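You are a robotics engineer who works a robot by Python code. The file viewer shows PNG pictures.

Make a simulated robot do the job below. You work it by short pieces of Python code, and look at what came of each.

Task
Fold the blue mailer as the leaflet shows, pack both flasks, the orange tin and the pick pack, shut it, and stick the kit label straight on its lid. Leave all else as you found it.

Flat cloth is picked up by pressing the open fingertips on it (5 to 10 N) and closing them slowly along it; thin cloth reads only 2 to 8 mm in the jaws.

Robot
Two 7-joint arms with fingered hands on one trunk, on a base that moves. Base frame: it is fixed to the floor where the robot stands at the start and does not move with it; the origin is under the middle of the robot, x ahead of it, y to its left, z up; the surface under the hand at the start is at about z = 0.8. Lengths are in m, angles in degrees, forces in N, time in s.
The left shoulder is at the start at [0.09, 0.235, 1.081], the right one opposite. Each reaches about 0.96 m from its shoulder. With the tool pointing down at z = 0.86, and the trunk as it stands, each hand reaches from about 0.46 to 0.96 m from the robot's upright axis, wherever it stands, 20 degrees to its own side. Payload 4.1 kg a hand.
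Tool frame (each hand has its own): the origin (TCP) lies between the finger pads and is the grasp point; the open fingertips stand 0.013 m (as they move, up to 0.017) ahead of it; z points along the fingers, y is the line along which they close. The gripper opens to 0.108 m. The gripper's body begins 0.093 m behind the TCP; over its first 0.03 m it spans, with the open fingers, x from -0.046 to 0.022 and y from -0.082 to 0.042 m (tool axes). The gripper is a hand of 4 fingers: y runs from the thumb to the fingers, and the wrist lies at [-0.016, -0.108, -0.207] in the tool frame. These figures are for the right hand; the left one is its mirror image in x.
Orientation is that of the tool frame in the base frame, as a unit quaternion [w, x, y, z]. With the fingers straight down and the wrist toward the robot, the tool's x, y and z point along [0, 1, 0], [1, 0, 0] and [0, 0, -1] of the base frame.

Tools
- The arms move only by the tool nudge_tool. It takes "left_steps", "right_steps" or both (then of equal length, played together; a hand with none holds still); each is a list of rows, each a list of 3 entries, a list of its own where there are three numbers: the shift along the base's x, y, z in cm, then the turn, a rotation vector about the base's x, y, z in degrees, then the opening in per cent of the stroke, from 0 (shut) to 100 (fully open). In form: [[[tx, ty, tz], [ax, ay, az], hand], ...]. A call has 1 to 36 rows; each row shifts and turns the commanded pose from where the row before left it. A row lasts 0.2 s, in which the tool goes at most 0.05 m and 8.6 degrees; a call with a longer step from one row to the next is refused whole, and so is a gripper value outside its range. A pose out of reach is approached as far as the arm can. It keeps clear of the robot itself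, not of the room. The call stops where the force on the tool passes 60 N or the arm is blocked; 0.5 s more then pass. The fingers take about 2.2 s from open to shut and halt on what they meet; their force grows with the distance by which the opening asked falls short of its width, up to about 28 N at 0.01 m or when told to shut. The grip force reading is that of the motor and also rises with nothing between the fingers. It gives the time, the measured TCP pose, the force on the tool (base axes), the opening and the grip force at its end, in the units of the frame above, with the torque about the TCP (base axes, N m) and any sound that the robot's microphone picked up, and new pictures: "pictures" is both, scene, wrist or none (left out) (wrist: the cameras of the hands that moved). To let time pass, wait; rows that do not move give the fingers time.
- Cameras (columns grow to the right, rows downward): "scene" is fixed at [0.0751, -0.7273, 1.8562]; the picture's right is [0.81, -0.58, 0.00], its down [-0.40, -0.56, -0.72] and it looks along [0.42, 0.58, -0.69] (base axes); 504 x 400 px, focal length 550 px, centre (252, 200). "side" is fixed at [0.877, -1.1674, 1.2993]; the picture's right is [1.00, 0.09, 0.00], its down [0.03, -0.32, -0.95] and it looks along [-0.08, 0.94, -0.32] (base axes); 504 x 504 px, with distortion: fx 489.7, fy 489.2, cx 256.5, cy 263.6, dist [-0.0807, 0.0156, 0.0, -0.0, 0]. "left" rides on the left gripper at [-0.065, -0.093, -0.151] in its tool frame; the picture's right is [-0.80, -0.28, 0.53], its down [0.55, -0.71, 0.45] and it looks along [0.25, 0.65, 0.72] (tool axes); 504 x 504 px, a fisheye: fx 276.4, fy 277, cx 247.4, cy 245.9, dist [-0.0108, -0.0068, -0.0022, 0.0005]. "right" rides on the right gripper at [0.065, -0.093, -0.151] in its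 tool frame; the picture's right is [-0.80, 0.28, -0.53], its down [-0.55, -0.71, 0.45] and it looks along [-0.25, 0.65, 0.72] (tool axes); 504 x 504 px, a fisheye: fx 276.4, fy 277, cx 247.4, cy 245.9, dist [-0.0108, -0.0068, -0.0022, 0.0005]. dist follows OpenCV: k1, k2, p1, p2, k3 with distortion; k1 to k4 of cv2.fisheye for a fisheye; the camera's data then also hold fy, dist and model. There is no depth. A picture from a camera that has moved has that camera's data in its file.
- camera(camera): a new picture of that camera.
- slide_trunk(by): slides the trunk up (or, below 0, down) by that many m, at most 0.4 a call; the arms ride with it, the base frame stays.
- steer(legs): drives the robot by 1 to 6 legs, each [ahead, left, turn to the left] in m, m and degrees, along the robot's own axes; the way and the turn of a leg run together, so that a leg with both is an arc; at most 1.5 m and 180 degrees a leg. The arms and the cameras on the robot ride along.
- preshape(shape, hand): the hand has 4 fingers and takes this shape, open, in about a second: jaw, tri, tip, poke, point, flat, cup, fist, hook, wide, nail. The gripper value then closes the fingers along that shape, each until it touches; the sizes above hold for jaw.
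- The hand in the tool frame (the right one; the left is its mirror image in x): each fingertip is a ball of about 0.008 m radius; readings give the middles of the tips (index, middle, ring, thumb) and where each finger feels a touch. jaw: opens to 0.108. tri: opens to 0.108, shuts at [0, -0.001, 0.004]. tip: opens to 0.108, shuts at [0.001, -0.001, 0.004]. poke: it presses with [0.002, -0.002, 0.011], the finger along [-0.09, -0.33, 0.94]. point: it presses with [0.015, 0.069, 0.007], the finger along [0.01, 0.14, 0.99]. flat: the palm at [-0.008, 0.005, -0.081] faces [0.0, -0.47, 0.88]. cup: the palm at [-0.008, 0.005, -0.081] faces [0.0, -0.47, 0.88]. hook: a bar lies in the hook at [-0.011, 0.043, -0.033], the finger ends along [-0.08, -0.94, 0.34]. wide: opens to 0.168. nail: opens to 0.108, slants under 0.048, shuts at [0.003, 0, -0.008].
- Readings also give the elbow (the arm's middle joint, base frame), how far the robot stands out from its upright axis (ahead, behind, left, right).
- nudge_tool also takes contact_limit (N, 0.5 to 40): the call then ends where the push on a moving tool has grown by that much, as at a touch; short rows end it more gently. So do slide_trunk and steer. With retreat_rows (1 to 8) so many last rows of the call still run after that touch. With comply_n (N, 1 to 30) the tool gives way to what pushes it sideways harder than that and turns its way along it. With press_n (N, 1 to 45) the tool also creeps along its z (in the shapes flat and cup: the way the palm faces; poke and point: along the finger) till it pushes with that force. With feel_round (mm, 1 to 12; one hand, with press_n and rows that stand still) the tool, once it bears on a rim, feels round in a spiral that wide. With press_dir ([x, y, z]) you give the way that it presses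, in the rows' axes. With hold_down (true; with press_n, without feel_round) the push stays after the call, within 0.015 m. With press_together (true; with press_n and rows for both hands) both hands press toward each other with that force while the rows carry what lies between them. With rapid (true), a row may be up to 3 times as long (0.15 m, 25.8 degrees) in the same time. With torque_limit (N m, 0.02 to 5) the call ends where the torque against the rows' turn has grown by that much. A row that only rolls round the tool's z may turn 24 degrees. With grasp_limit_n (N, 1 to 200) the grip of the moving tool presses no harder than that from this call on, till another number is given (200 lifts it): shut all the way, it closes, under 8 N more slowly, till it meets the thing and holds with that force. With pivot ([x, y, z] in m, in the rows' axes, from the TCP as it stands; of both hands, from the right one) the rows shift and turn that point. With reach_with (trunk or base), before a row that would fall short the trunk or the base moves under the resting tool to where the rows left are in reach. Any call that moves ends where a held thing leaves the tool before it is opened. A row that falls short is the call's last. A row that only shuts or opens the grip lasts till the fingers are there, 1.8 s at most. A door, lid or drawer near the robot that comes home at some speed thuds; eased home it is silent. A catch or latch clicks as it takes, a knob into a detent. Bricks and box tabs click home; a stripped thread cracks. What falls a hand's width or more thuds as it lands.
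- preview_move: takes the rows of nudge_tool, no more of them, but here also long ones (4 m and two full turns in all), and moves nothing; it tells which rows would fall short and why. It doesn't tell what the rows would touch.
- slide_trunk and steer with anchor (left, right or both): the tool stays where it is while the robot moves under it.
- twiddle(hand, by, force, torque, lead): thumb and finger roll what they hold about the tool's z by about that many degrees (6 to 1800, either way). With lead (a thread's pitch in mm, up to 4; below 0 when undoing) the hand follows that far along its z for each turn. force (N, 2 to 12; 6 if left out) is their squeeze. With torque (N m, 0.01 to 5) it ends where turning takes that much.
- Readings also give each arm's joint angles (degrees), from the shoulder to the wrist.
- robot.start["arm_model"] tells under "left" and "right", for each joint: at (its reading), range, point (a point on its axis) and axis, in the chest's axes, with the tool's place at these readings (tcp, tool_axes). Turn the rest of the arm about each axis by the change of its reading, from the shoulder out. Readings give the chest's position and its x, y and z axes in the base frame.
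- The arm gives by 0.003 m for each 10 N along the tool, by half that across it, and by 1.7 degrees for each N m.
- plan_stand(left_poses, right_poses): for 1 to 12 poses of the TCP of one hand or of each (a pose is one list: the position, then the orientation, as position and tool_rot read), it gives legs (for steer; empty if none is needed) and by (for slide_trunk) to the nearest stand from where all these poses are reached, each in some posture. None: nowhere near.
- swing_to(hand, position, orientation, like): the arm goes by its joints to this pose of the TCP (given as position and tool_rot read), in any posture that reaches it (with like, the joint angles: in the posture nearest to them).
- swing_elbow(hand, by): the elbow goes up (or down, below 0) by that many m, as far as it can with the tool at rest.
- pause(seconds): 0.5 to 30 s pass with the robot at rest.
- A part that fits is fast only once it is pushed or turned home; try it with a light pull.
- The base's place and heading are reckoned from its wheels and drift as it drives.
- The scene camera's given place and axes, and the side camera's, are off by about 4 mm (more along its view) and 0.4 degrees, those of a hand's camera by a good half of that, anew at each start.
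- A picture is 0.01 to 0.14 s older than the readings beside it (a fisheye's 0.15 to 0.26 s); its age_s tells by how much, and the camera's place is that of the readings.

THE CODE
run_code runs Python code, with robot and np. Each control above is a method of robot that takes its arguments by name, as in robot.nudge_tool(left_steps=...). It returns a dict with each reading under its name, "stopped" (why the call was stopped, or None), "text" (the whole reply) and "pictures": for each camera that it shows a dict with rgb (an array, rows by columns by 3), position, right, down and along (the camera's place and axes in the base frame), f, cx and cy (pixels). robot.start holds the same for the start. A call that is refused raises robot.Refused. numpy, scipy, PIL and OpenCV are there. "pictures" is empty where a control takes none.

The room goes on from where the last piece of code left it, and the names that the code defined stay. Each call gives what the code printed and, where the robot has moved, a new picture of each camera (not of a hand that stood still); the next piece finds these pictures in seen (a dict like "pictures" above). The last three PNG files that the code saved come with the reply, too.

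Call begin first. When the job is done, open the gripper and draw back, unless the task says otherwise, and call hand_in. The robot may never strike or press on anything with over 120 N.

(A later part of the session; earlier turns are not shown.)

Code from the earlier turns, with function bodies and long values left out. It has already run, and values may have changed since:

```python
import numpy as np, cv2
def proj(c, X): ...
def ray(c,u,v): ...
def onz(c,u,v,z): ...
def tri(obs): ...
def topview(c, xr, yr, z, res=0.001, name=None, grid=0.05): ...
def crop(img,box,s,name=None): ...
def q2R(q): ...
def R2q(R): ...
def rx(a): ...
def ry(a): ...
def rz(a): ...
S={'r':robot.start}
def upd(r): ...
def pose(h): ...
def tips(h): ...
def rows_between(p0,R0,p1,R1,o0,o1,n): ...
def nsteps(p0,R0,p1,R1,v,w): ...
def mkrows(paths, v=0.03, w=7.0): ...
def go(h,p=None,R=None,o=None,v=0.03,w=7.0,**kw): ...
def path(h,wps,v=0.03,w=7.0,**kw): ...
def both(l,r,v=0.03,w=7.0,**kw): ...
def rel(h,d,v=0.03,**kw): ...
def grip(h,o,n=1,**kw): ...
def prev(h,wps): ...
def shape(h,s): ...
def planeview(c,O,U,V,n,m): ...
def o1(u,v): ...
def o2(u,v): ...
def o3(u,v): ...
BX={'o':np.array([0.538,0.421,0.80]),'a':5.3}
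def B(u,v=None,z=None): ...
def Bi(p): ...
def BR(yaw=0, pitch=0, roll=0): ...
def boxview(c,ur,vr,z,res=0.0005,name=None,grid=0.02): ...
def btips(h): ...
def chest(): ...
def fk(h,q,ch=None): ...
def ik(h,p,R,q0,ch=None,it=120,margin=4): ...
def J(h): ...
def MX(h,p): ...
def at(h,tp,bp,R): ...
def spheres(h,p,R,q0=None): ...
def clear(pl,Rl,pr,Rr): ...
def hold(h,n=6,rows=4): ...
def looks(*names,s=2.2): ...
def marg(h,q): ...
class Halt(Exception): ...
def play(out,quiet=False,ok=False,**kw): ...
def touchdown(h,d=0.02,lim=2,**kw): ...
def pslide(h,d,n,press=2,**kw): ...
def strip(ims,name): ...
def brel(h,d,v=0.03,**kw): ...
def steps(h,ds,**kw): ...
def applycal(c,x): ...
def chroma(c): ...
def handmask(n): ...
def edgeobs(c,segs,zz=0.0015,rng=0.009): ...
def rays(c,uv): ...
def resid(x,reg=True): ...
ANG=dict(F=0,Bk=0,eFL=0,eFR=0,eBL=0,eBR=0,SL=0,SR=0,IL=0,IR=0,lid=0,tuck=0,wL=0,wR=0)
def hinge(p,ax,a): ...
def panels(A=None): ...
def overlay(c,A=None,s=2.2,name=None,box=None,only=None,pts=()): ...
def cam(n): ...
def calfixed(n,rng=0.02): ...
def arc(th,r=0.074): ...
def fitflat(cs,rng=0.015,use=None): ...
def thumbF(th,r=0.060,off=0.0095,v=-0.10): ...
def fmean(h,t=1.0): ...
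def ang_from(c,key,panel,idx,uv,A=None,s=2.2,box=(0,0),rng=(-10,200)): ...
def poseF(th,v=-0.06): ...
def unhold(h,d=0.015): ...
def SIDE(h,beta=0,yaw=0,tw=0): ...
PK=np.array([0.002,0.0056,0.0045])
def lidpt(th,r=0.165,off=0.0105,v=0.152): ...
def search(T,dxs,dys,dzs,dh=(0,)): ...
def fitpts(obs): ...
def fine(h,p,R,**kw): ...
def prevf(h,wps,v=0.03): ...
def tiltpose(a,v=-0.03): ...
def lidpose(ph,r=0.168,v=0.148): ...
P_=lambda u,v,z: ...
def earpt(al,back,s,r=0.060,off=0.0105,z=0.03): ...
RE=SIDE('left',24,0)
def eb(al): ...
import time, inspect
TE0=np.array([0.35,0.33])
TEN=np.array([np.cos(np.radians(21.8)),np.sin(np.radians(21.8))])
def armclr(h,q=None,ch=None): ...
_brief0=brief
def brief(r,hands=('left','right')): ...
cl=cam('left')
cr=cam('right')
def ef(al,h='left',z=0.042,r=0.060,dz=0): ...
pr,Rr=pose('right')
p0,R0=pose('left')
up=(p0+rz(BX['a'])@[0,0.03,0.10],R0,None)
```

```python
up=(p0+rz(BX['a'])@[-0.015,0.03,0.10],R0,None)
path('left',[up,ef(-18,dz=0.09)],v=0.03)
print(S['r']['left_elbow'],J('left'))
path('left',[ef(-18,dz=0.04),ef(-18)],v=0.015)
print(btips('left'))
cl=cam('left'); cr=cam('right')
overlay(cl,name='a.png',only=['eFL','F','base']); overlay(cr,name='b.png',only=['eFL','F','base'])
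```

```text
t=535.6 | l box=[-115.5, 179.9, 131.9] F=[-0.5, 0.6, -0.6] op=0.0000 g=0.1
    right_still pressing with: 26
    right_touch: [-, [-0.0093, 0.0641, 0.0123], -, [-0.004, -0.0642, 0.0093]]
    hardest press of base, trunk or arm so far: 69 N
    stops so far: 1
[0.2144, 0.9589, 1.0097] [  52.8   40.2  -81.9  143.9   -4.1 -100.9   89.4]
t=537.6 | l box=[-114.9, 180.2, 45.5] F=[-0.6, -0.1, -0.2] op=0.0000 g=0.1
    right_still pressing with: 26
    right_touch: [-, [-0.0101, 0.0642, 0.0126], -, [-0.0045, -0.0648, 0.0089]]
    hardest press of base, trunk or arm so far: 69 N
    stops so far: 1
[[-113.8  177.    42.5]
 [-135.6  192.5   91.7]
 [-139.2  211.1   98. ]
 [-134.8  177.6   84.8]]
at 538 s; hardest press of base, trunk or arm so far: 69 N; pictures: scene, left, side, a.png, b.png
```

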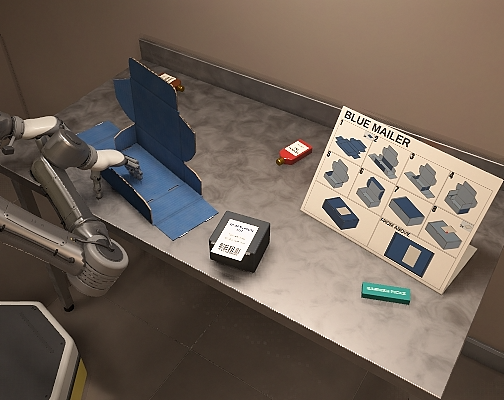

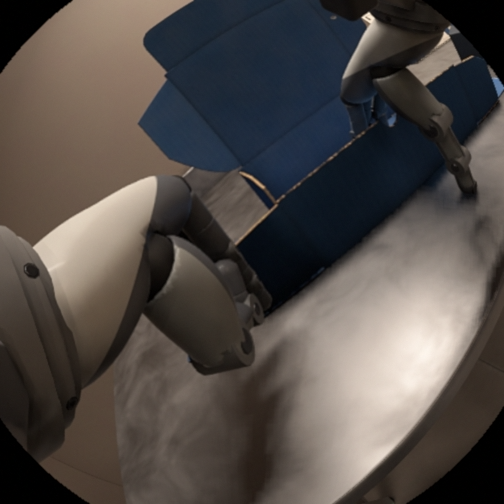

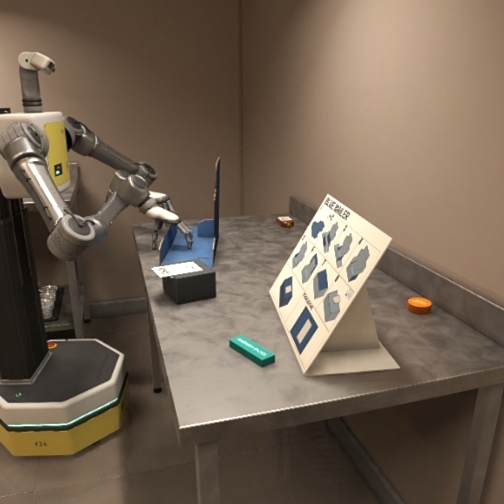

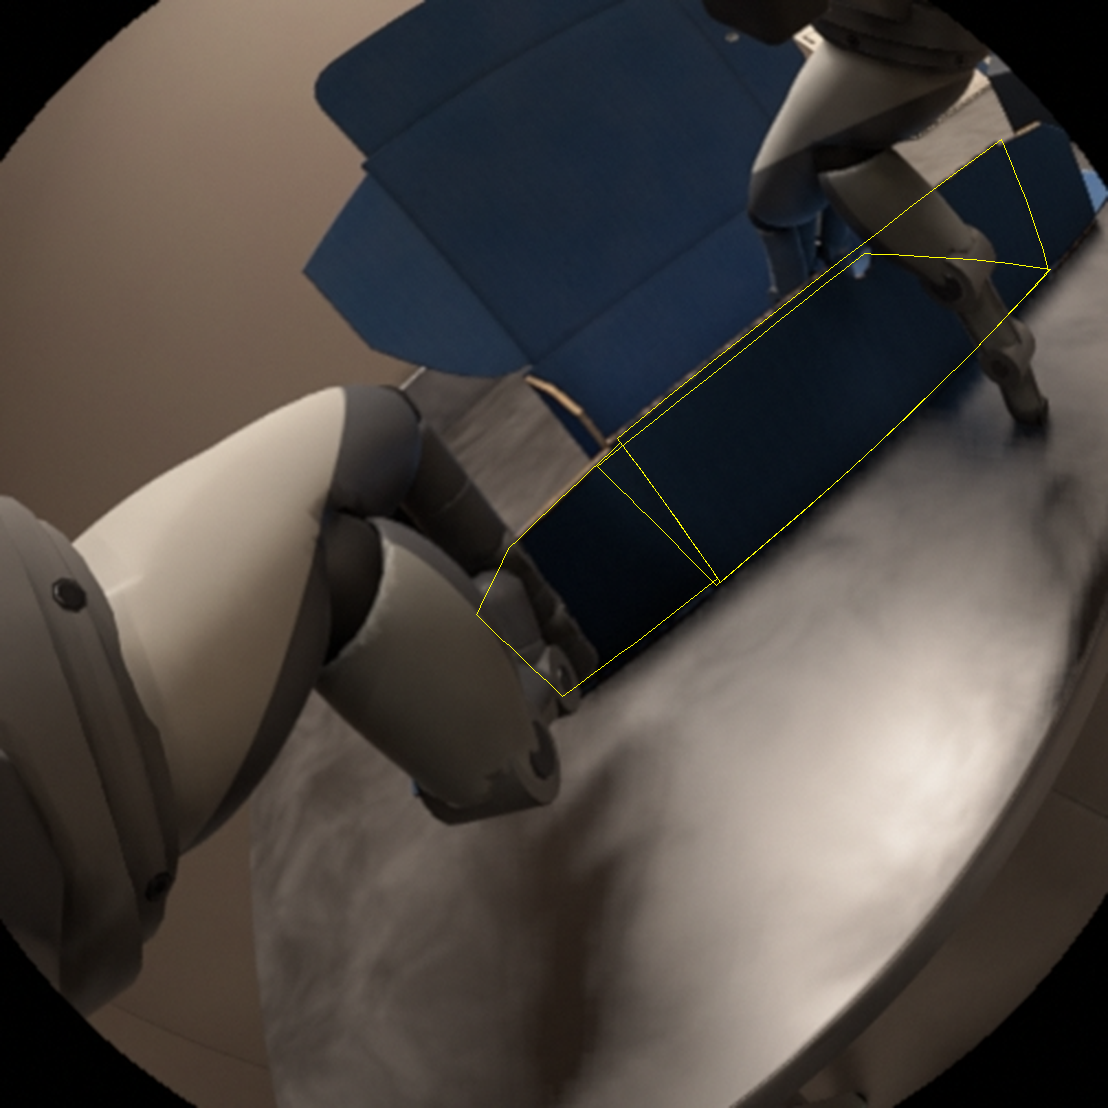

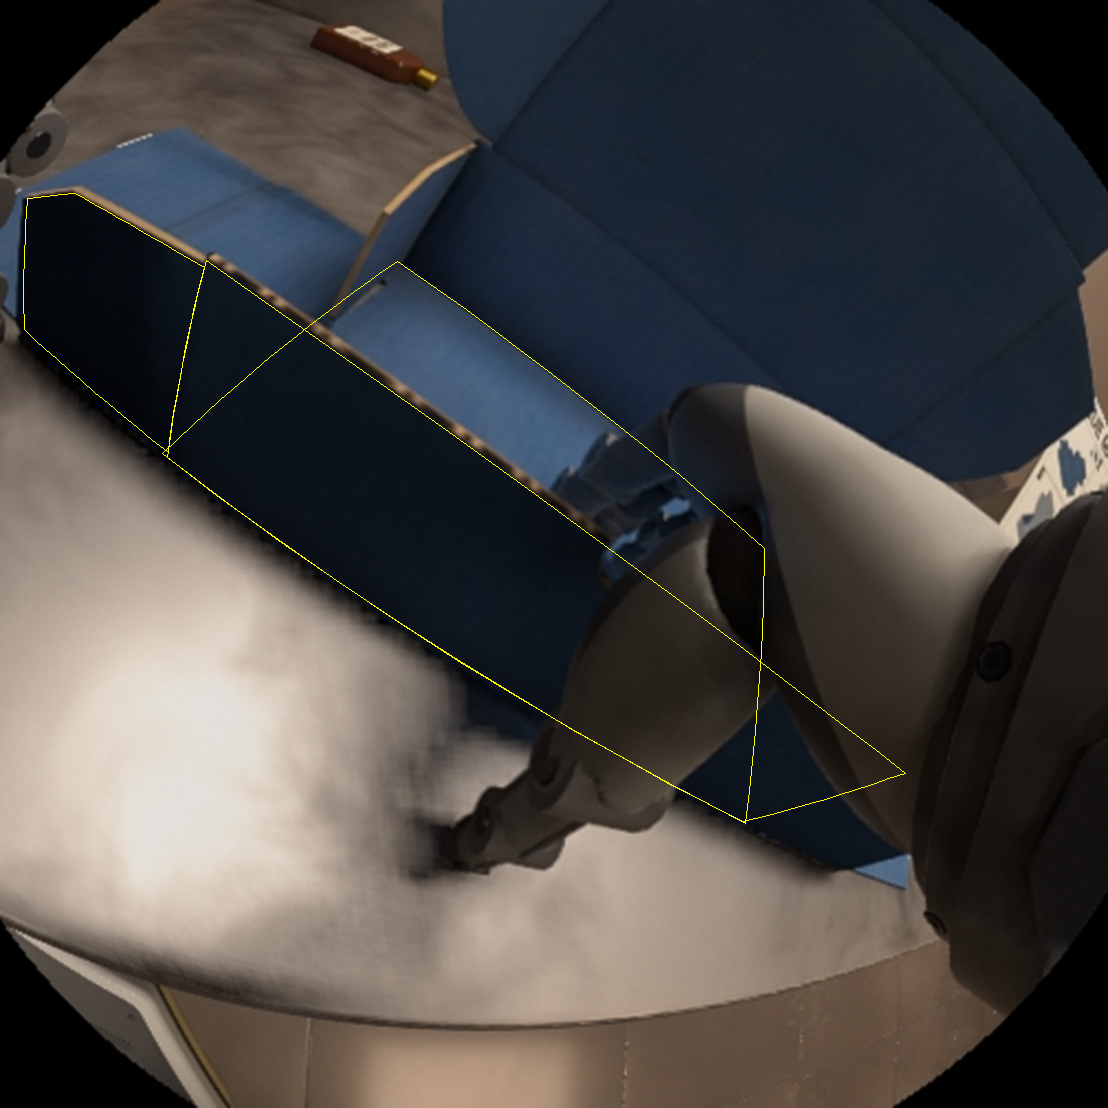

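```python
path('left',[ef(a) for a in (-5,10,25,40)],v=0.008,w=4); print(btips('left')[0])
path('left',[ef(a) for a in (55,70,85,100)],v=0.008,w=4); print(btips('left')[0])
cl=cam('left'); cr=cam('right')
overlay(cl,dict(eFL=100),name='a.png',only=['eFL','F','base']); overlay(cr,dict(eFL=100),name='b.png',only=['eFL','F','base'])
```

```text
t=542.5 | l box=[-57.1, 179.6, 44.2] F=[-5.5, 3.7, 0.2] op=0.0000 g=0.0
    left_touch: [[0.0003, 0.0032, 0.0038], -, -, -]
    right_still pressing with: 26
    right_touch: [-, [-0.0086, 0.0683, 0.0118], -, [-0.0036, -0.0656, 0.0092]]
    hardest press of base, trunk or arm so far: 69 N
    stops so far: 1
[-61.6 178.4  41.2]
t=544.9 | l box=[-24.7, 132.1, 45.7] F=[-9.3, 11.2, 5.5] op=0.0000 g=0.1
    left_touch: [[0.0032, -0.0008, 0.0097], -, -, -]
    right_still pressing with: 26
    right_touch: [[0.0184, 0.0391, -0.0582], [-0.0086, 0.0632, 0.012], -, [-0.0045, -0.064, 0.0084]]
    hardest press of base, trunk or arm so far: 69 N
    stops so far: 1
[-28.6 131.5  42.2]
at 545 s; hardest press of base, trunk or arm so far: 69 N; pictures: scene, left, side, a.png, b.png
```

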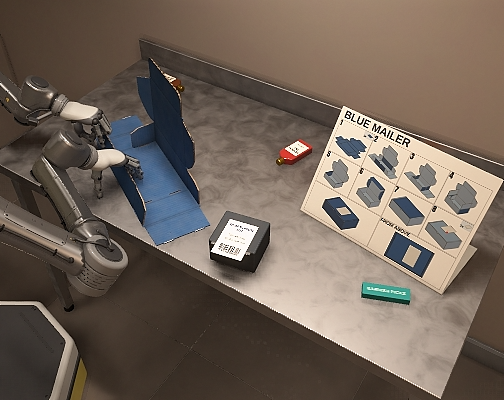

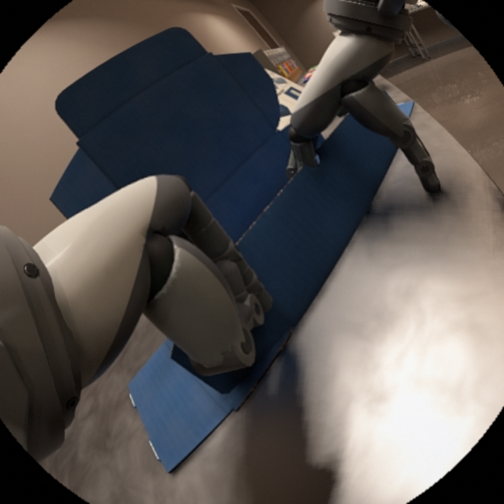

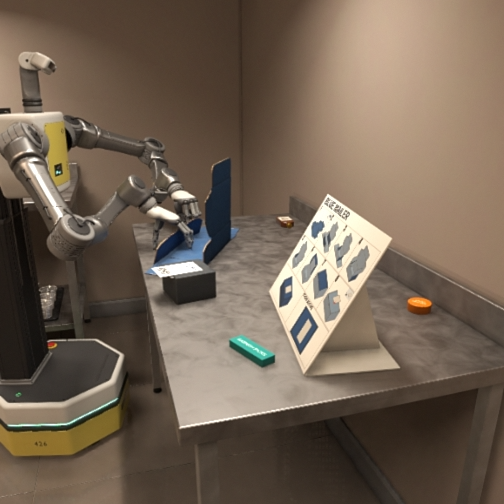

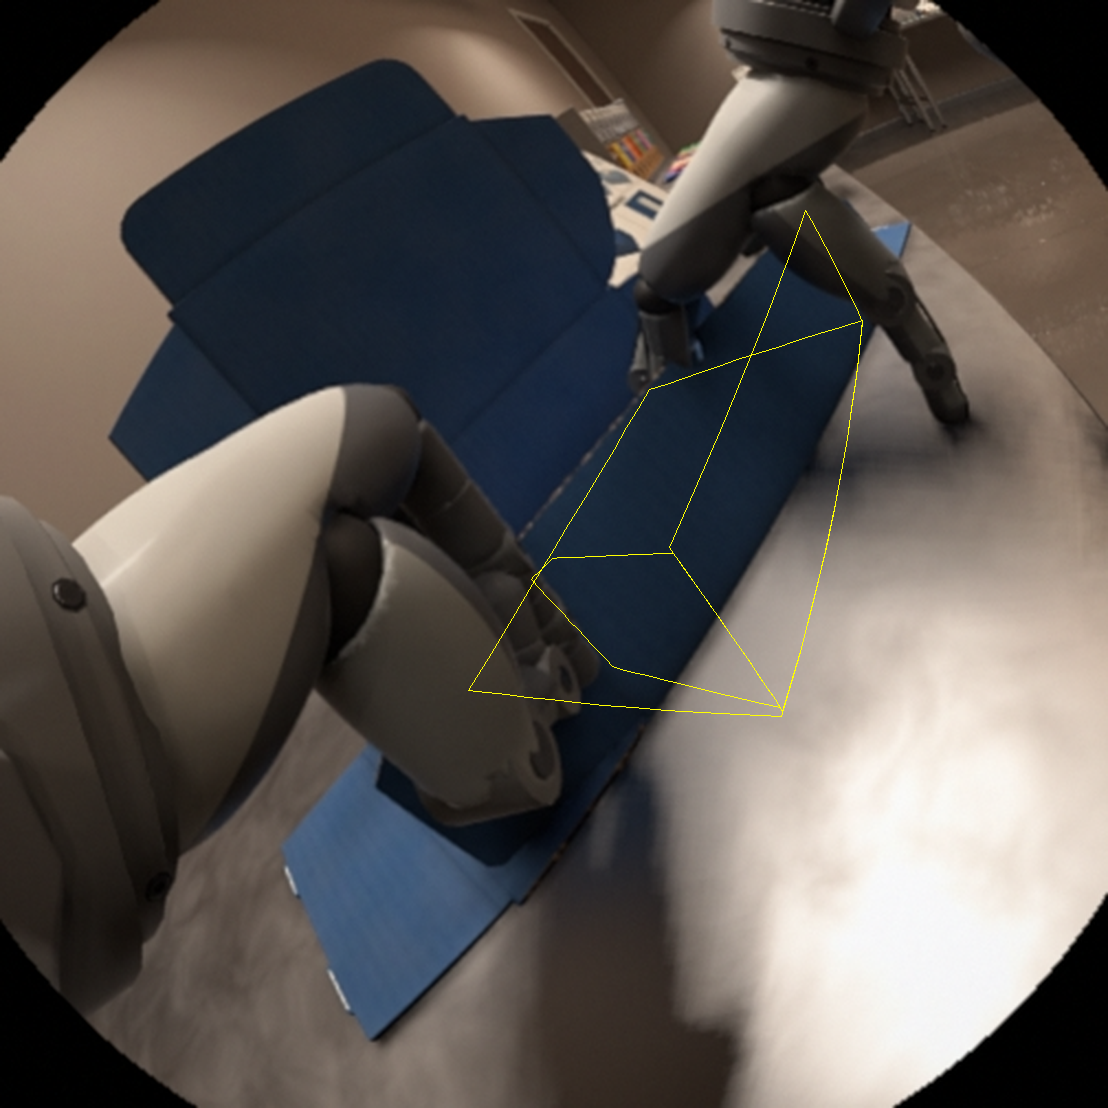

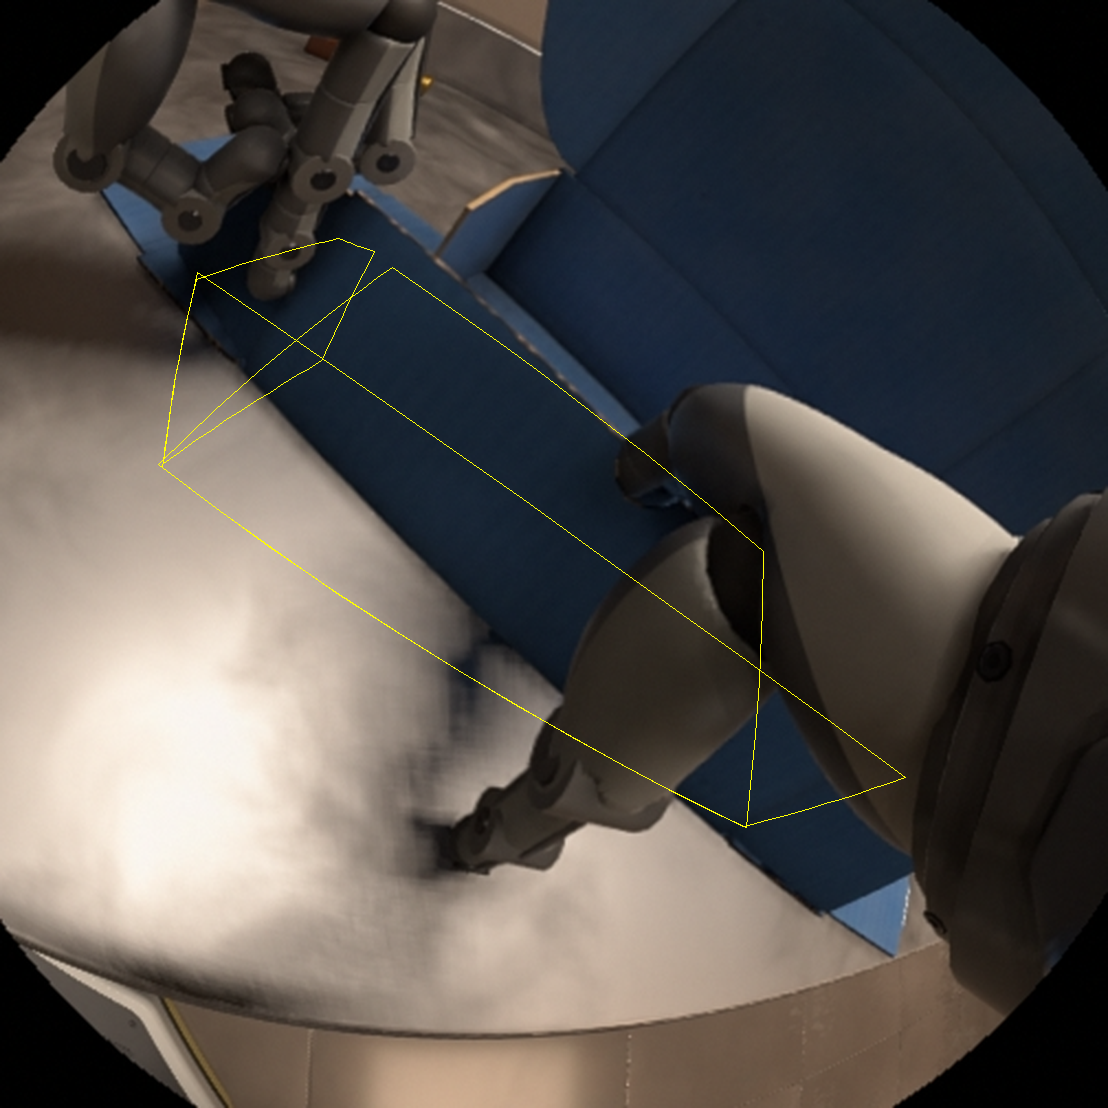

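```python
brel('left',[-0.04,0.012,0.004],v=0.005)
brel('left',[-0.03,0.03,0.07],v=0.015)
cl=cam('left'); cr=cam('right'); cs=cam('scene')
crop(cl,(0,0,504,504),2.2,'a.png'); crop(cr,(0,0,504,504),2.2,'b.png'); crop(cs,(50,40,250,260),4.5,'c.png')
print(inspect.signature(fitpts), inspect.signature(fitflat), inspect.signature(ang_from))
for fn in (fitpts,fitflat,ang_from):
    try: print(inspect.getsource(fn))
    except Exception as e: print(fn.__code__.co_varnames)
```

```text
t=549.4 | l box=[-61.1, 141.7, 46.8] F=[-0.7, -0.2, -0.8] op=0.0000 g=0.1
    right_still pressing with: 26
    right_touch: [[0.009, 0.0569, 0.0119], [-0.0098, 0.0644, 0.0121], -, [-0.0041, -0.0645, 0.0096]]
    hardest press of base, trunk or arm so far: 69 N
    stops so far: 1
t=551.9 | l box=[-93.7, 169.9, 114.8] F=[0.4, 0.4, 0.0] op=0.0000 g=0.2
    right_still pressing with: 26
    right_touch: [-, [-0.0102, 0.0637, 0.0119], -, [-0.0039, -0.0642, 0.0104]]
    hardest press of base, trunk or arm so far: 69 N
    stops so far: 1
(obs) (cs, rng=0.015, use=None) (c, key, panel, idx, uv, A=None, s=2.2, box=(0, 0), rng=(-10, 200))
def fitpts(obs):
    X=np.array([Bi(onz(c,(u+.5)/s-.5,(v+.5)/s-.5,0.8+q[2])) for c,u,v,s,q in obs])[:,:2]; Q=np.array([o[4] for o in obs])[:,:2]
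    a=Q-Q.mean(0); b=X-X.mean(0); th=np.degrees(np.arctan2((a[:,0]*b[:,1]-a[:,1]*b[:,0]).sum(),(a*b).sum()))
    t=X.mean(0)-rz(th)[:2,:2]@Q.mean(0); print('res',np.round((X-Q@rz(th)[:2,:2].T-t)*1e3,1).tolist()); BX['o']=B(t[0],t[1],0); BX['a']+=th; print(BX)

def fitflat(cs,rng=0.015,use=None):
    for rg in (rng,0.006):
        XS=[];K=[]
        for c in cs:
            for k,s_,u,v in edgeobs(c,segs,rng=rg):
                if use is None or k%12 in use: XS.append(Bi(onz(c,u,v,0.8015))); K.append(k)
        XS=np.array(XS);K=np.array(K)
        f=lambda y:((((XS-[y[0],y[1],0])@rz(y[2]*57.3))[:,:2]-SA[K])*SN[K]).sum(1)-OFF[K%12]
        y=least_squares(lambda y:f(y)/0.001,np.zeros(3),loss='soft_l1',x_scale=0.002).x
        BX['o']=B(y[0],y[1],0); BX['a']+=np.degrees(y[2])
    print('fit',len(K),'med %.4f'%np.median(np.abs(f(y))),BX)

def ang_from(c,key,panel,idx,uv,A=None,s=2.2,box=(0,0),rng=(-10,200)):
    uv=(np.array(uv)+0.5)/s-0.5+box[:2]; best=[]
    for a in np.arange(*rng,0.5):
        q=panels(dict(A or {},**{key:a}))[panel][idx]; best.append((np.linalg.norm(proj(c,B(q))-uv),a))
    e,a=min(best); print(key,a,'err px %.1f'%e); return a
at 552 s; hardest press of base, trunk or arm so far: 69 N; pictures: scene, left, side, a.png, b.png, c.png
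```

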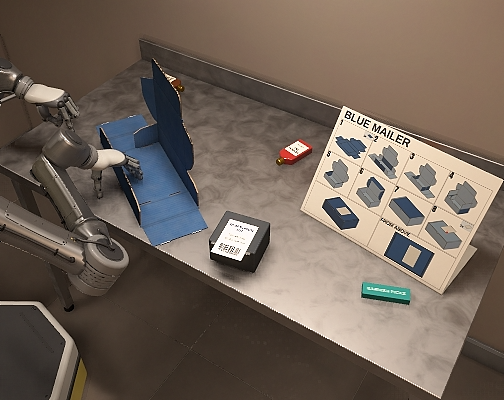

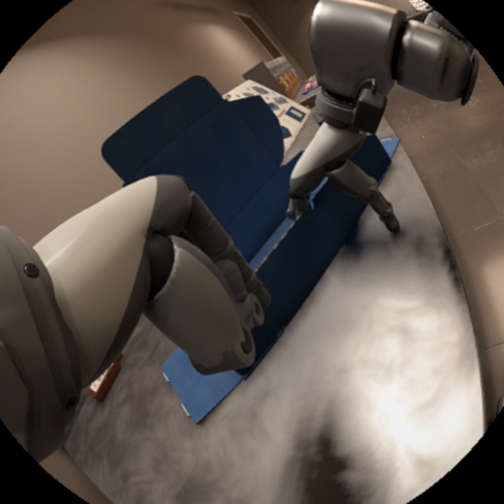

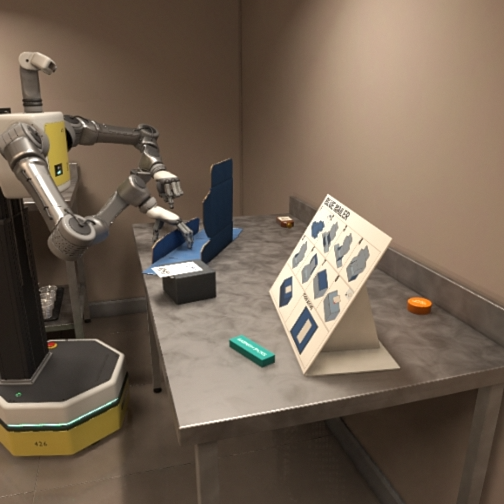

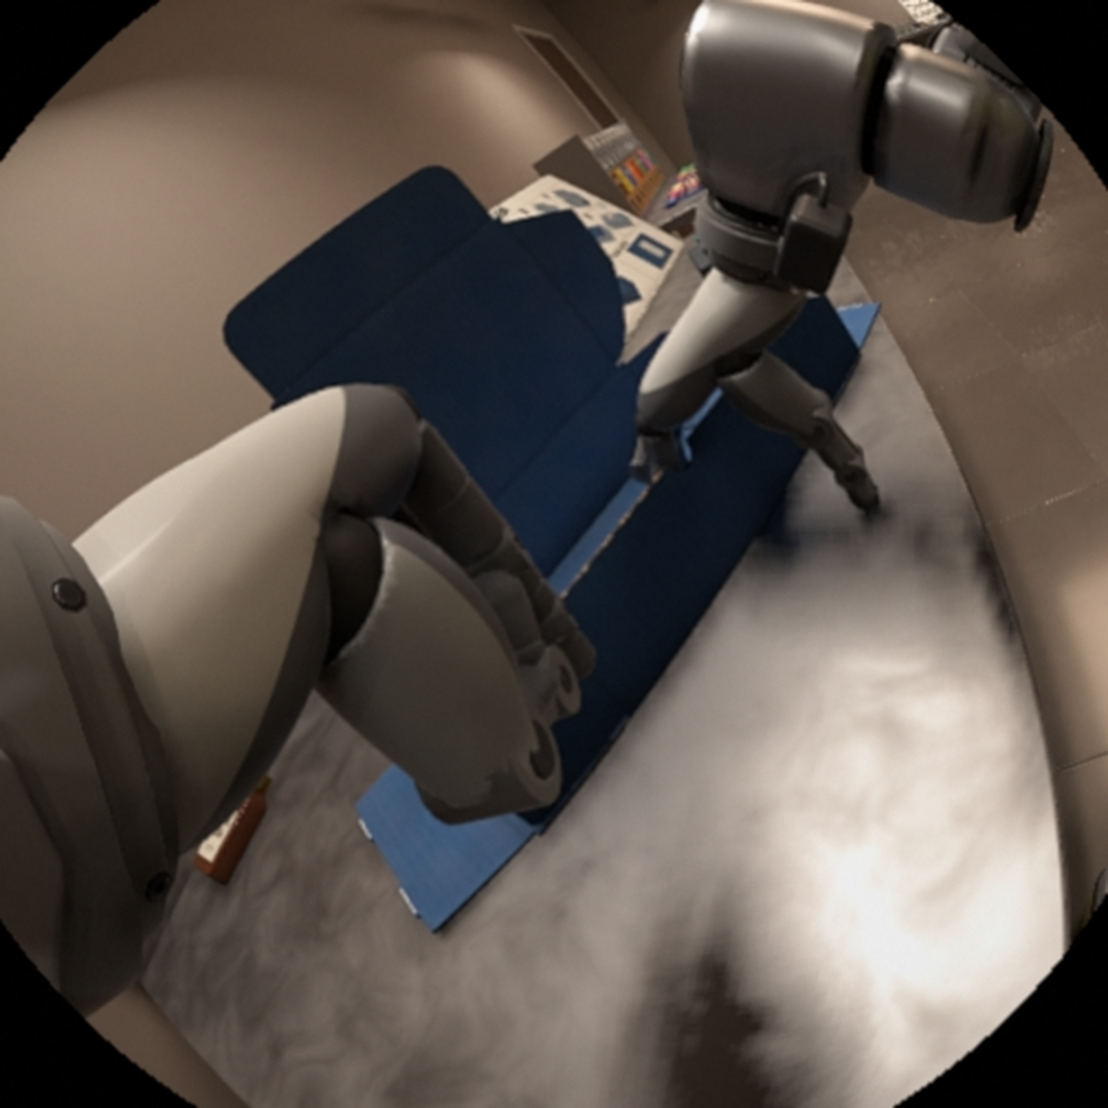

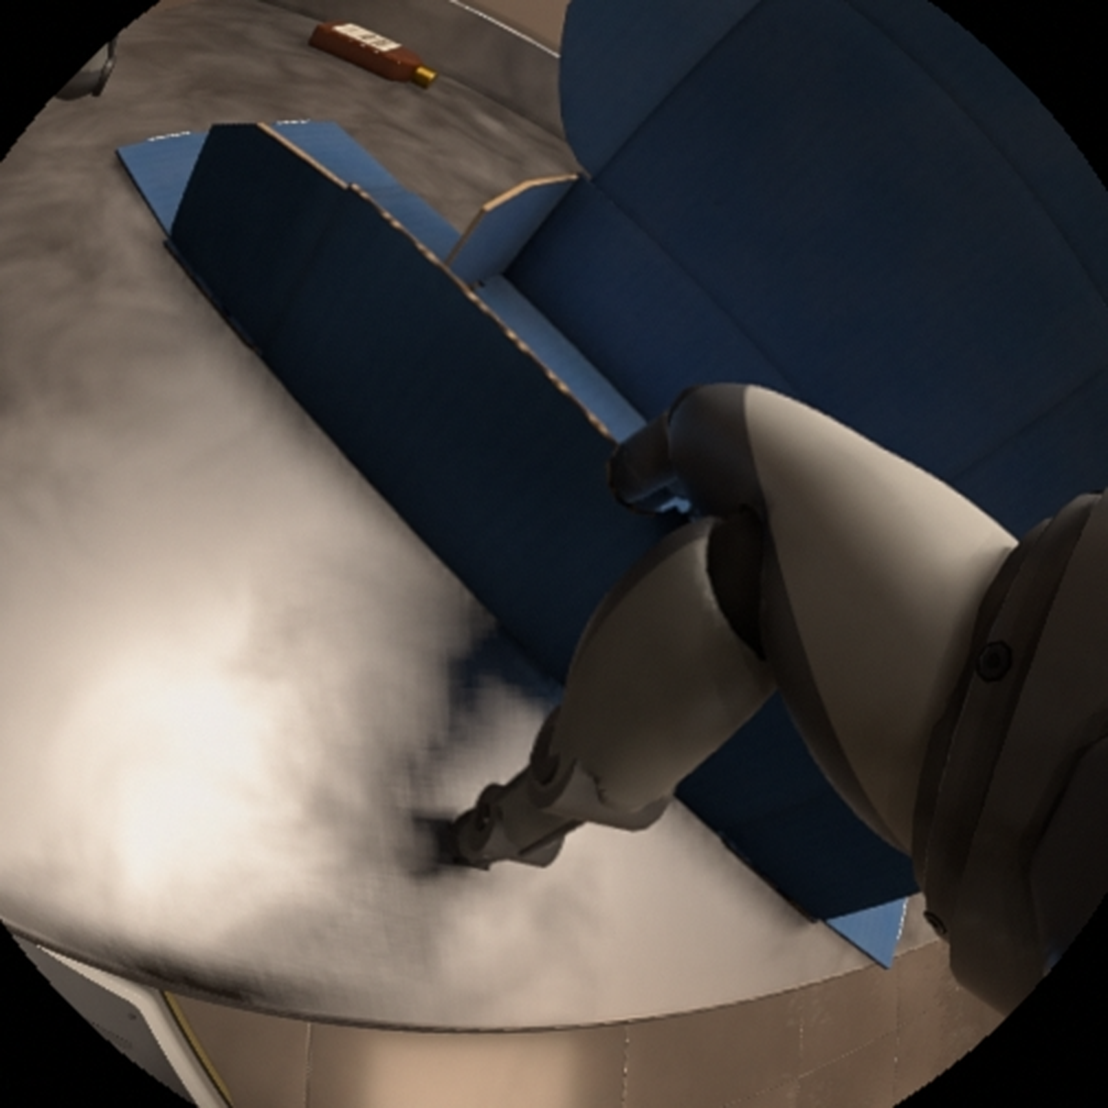

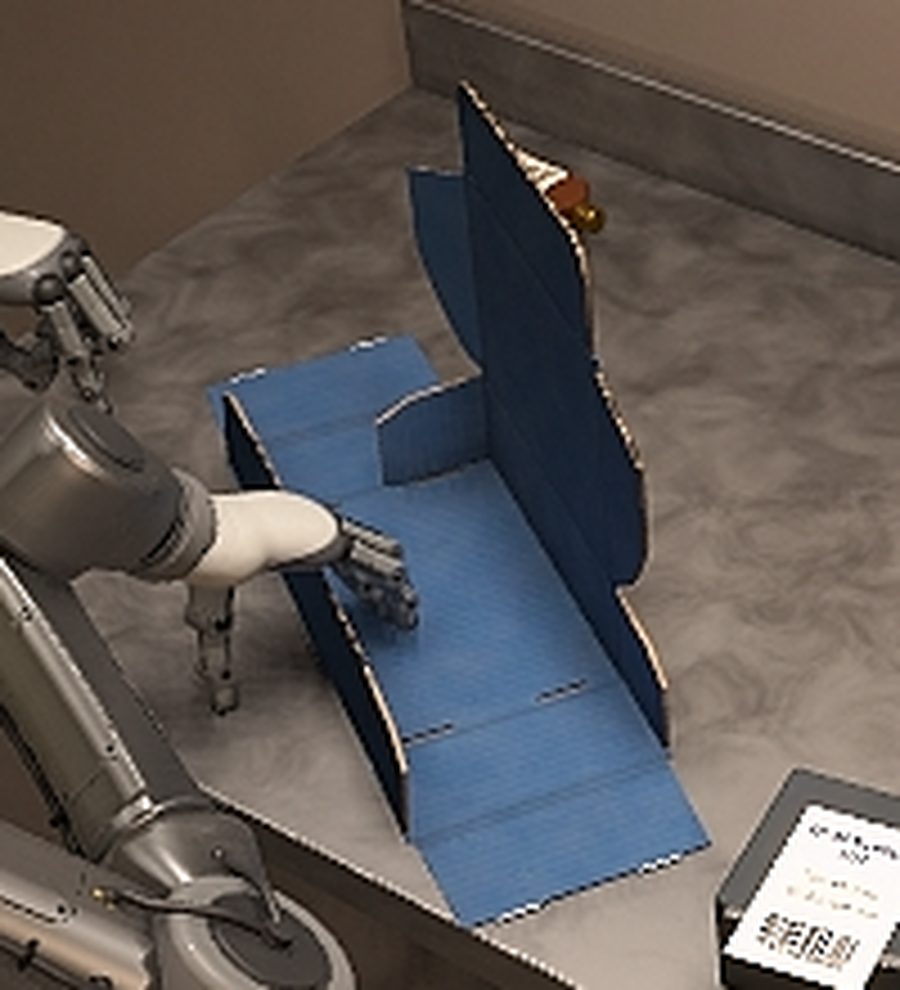

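```python
BX0=dict(o=BX['o'].copy(),a=BX['a'])
z_=0.002
fitpts([(cr,118,151,2.2,(-0.0755,0.278,z_)),(cr,890,967,2.2,(-0.0755,-0.278,z_)),(cl,436,931,2.2,(-0.0755,0.278,0.001)),(cl,357,805,2.2,(0.0755,0.278,z_)),(cl,880,303,2.2,(-0.0755,-0.278,z_))])
a=ang_from(cr,'F','F',1,(355,186)); ANG['F']=a
overlay(cl,name='a.png'); overlay(cr,name='b.png')
print(btips('right'))
```

```text
res [[2.9, 6.5], [-0.0, -2.3], [-0.8, 1.0], [0.7, 1.1], [-2.8, -6.3]]
{'o': array([0.54403561, 0.42728971, 0.8       ]), 'a': np.float64(-9.522343059616254)}
F 96.0 err px 1.3
[[ -41.6    8.    11.1]
 [ -35.8   -9.7   11.4]
 [ -30.5  -25.8   15.1]
 [-150.5  -40.4    8.7]]
at 552 s; hardest press of base, trunk or arm so far: 69 N; pictures: a.png, b.png
```

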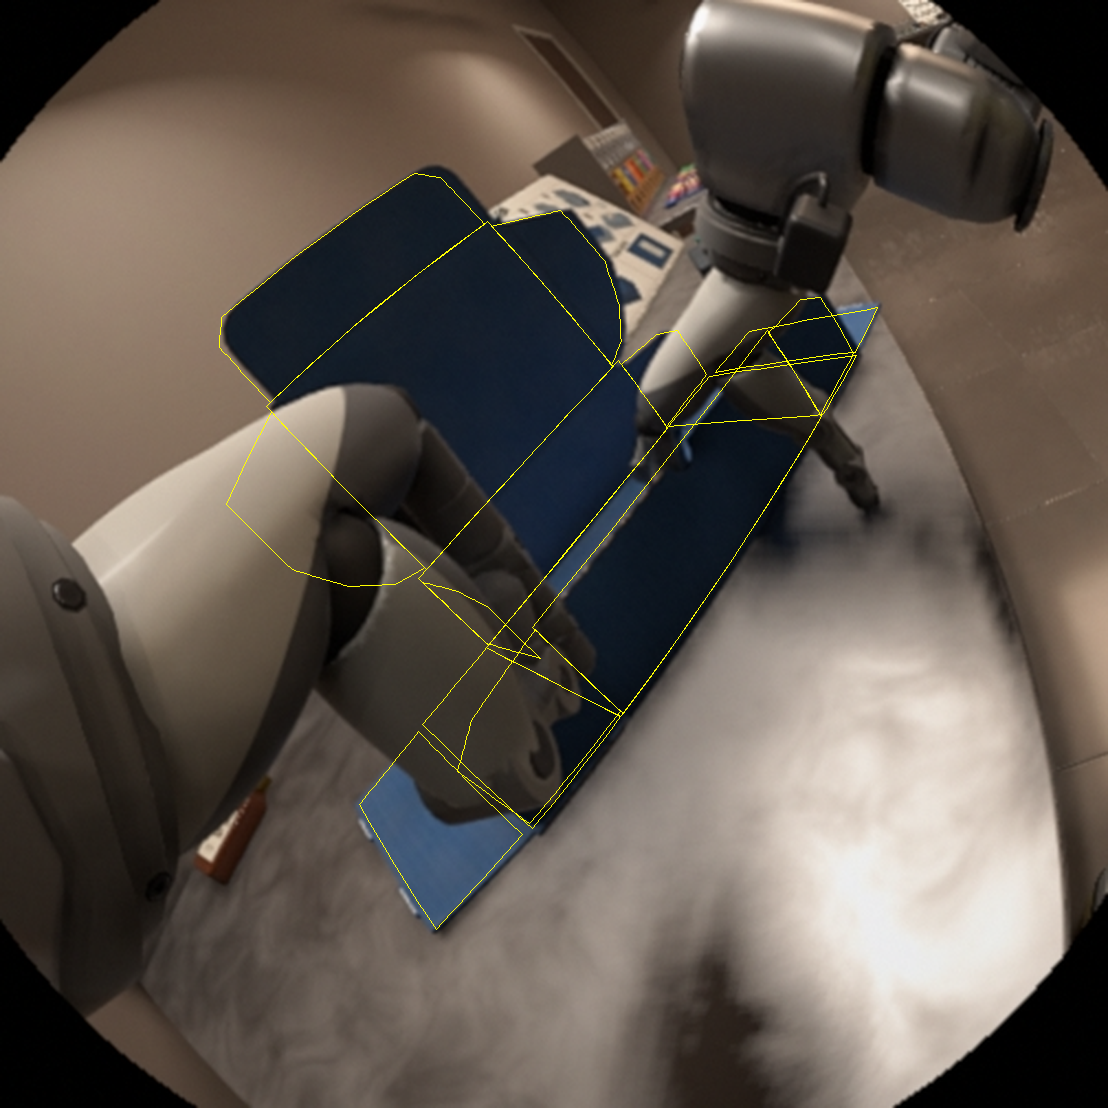

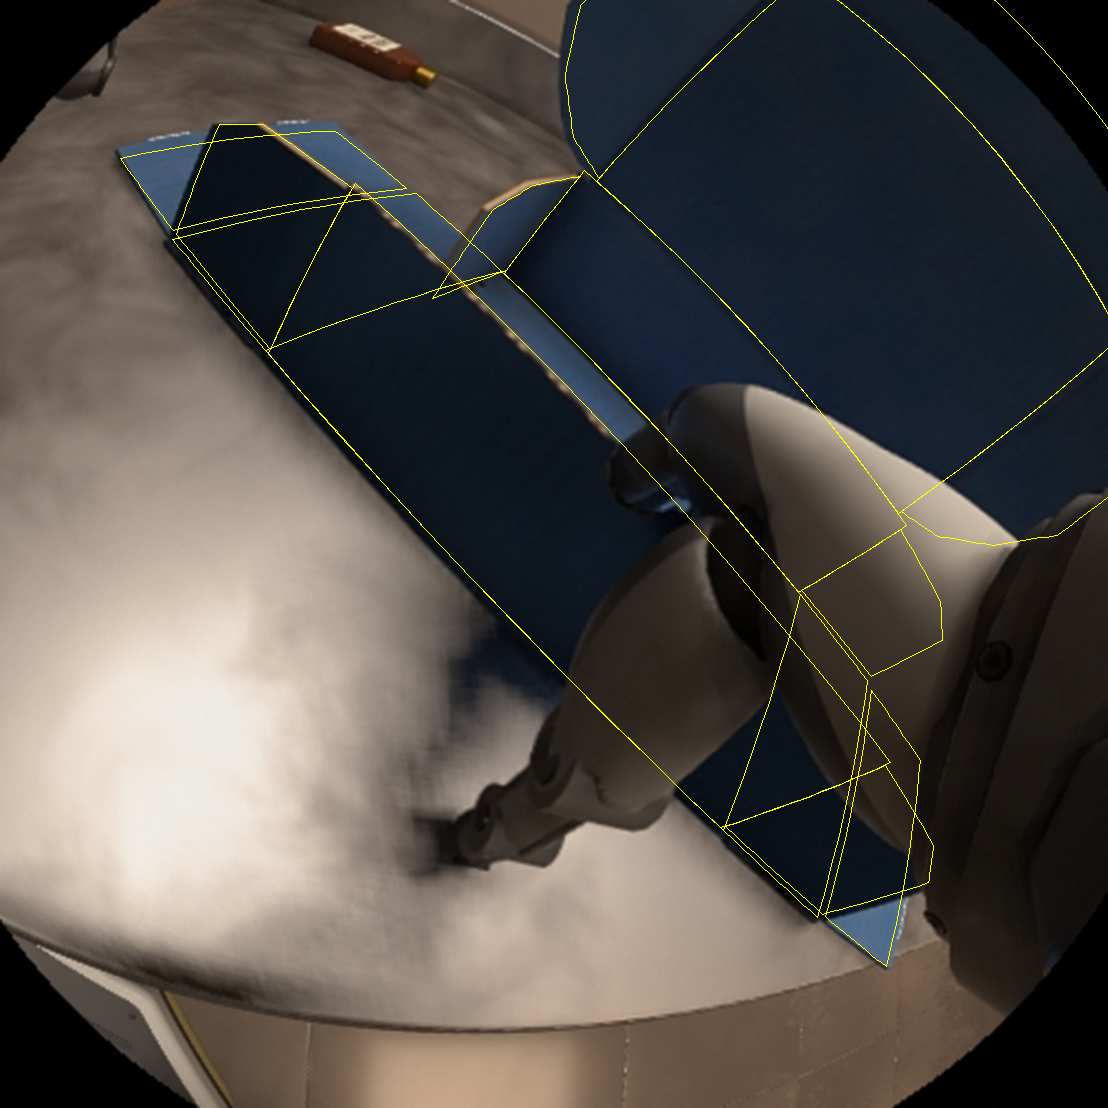

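```python
Rl=BR(-10,22,0)
go('left',B(-0.13,0.22,0.13),Rl,v=0.02,quiet=True)
unhold('right',0.008)
R=BR(0,0,0)
go('right',B(-0.095,0.012,0.019),R,v=0.008,w=3)
go('right',B(-0.119,0.012,0.019),R,v=0.003)
print(btips('right'),J('right'))
cl=cam('left'); cr=cam('right')
overlay(cl,dict(F=90),name='a.png',only=['F','eFL','base','IL','IR']); overlay(cr,dict(F=90),name='b.png',only=['F','eFL','base','IL','IR'])
```

```text
t=558.5 | r box=[-97.7, 10.1, 16.5] F=[-2.4, -4.2, 12.6] op=0.1047 g=0.0
    right_touch: [-, [-0.0103, 0.0604, 0.0124], -, -]
    hardest press of base, trunk or arm so far: 69 N
    stops so far: 1
t=560.5 | r box=[-118.7, 13.6, 17.2] F=[1.8, 0.8, 4.4] op=0.1056 g=0.0
    right_touch: [[0.0103, 0.0301, -0.0606], [-0.0132, 0.0632, 0.0136], -, -]
    hardest press of base, trunk or arm so far: 69 N
    stops so far: 1
[[ -57.8   23.3   11.9]
 [ -57.2    4.8   11.6]
 [ -56.1  -12.3   15.5]
 [-179.4    5.5   16.4]] [  33.9   31.7  -60.2  129.     9.3 -112.5   89.6]
at 561 s; hardest press of base, trunk or arm so far: 69 N; pictures: scene, right, left, side, a.png, b.png
```

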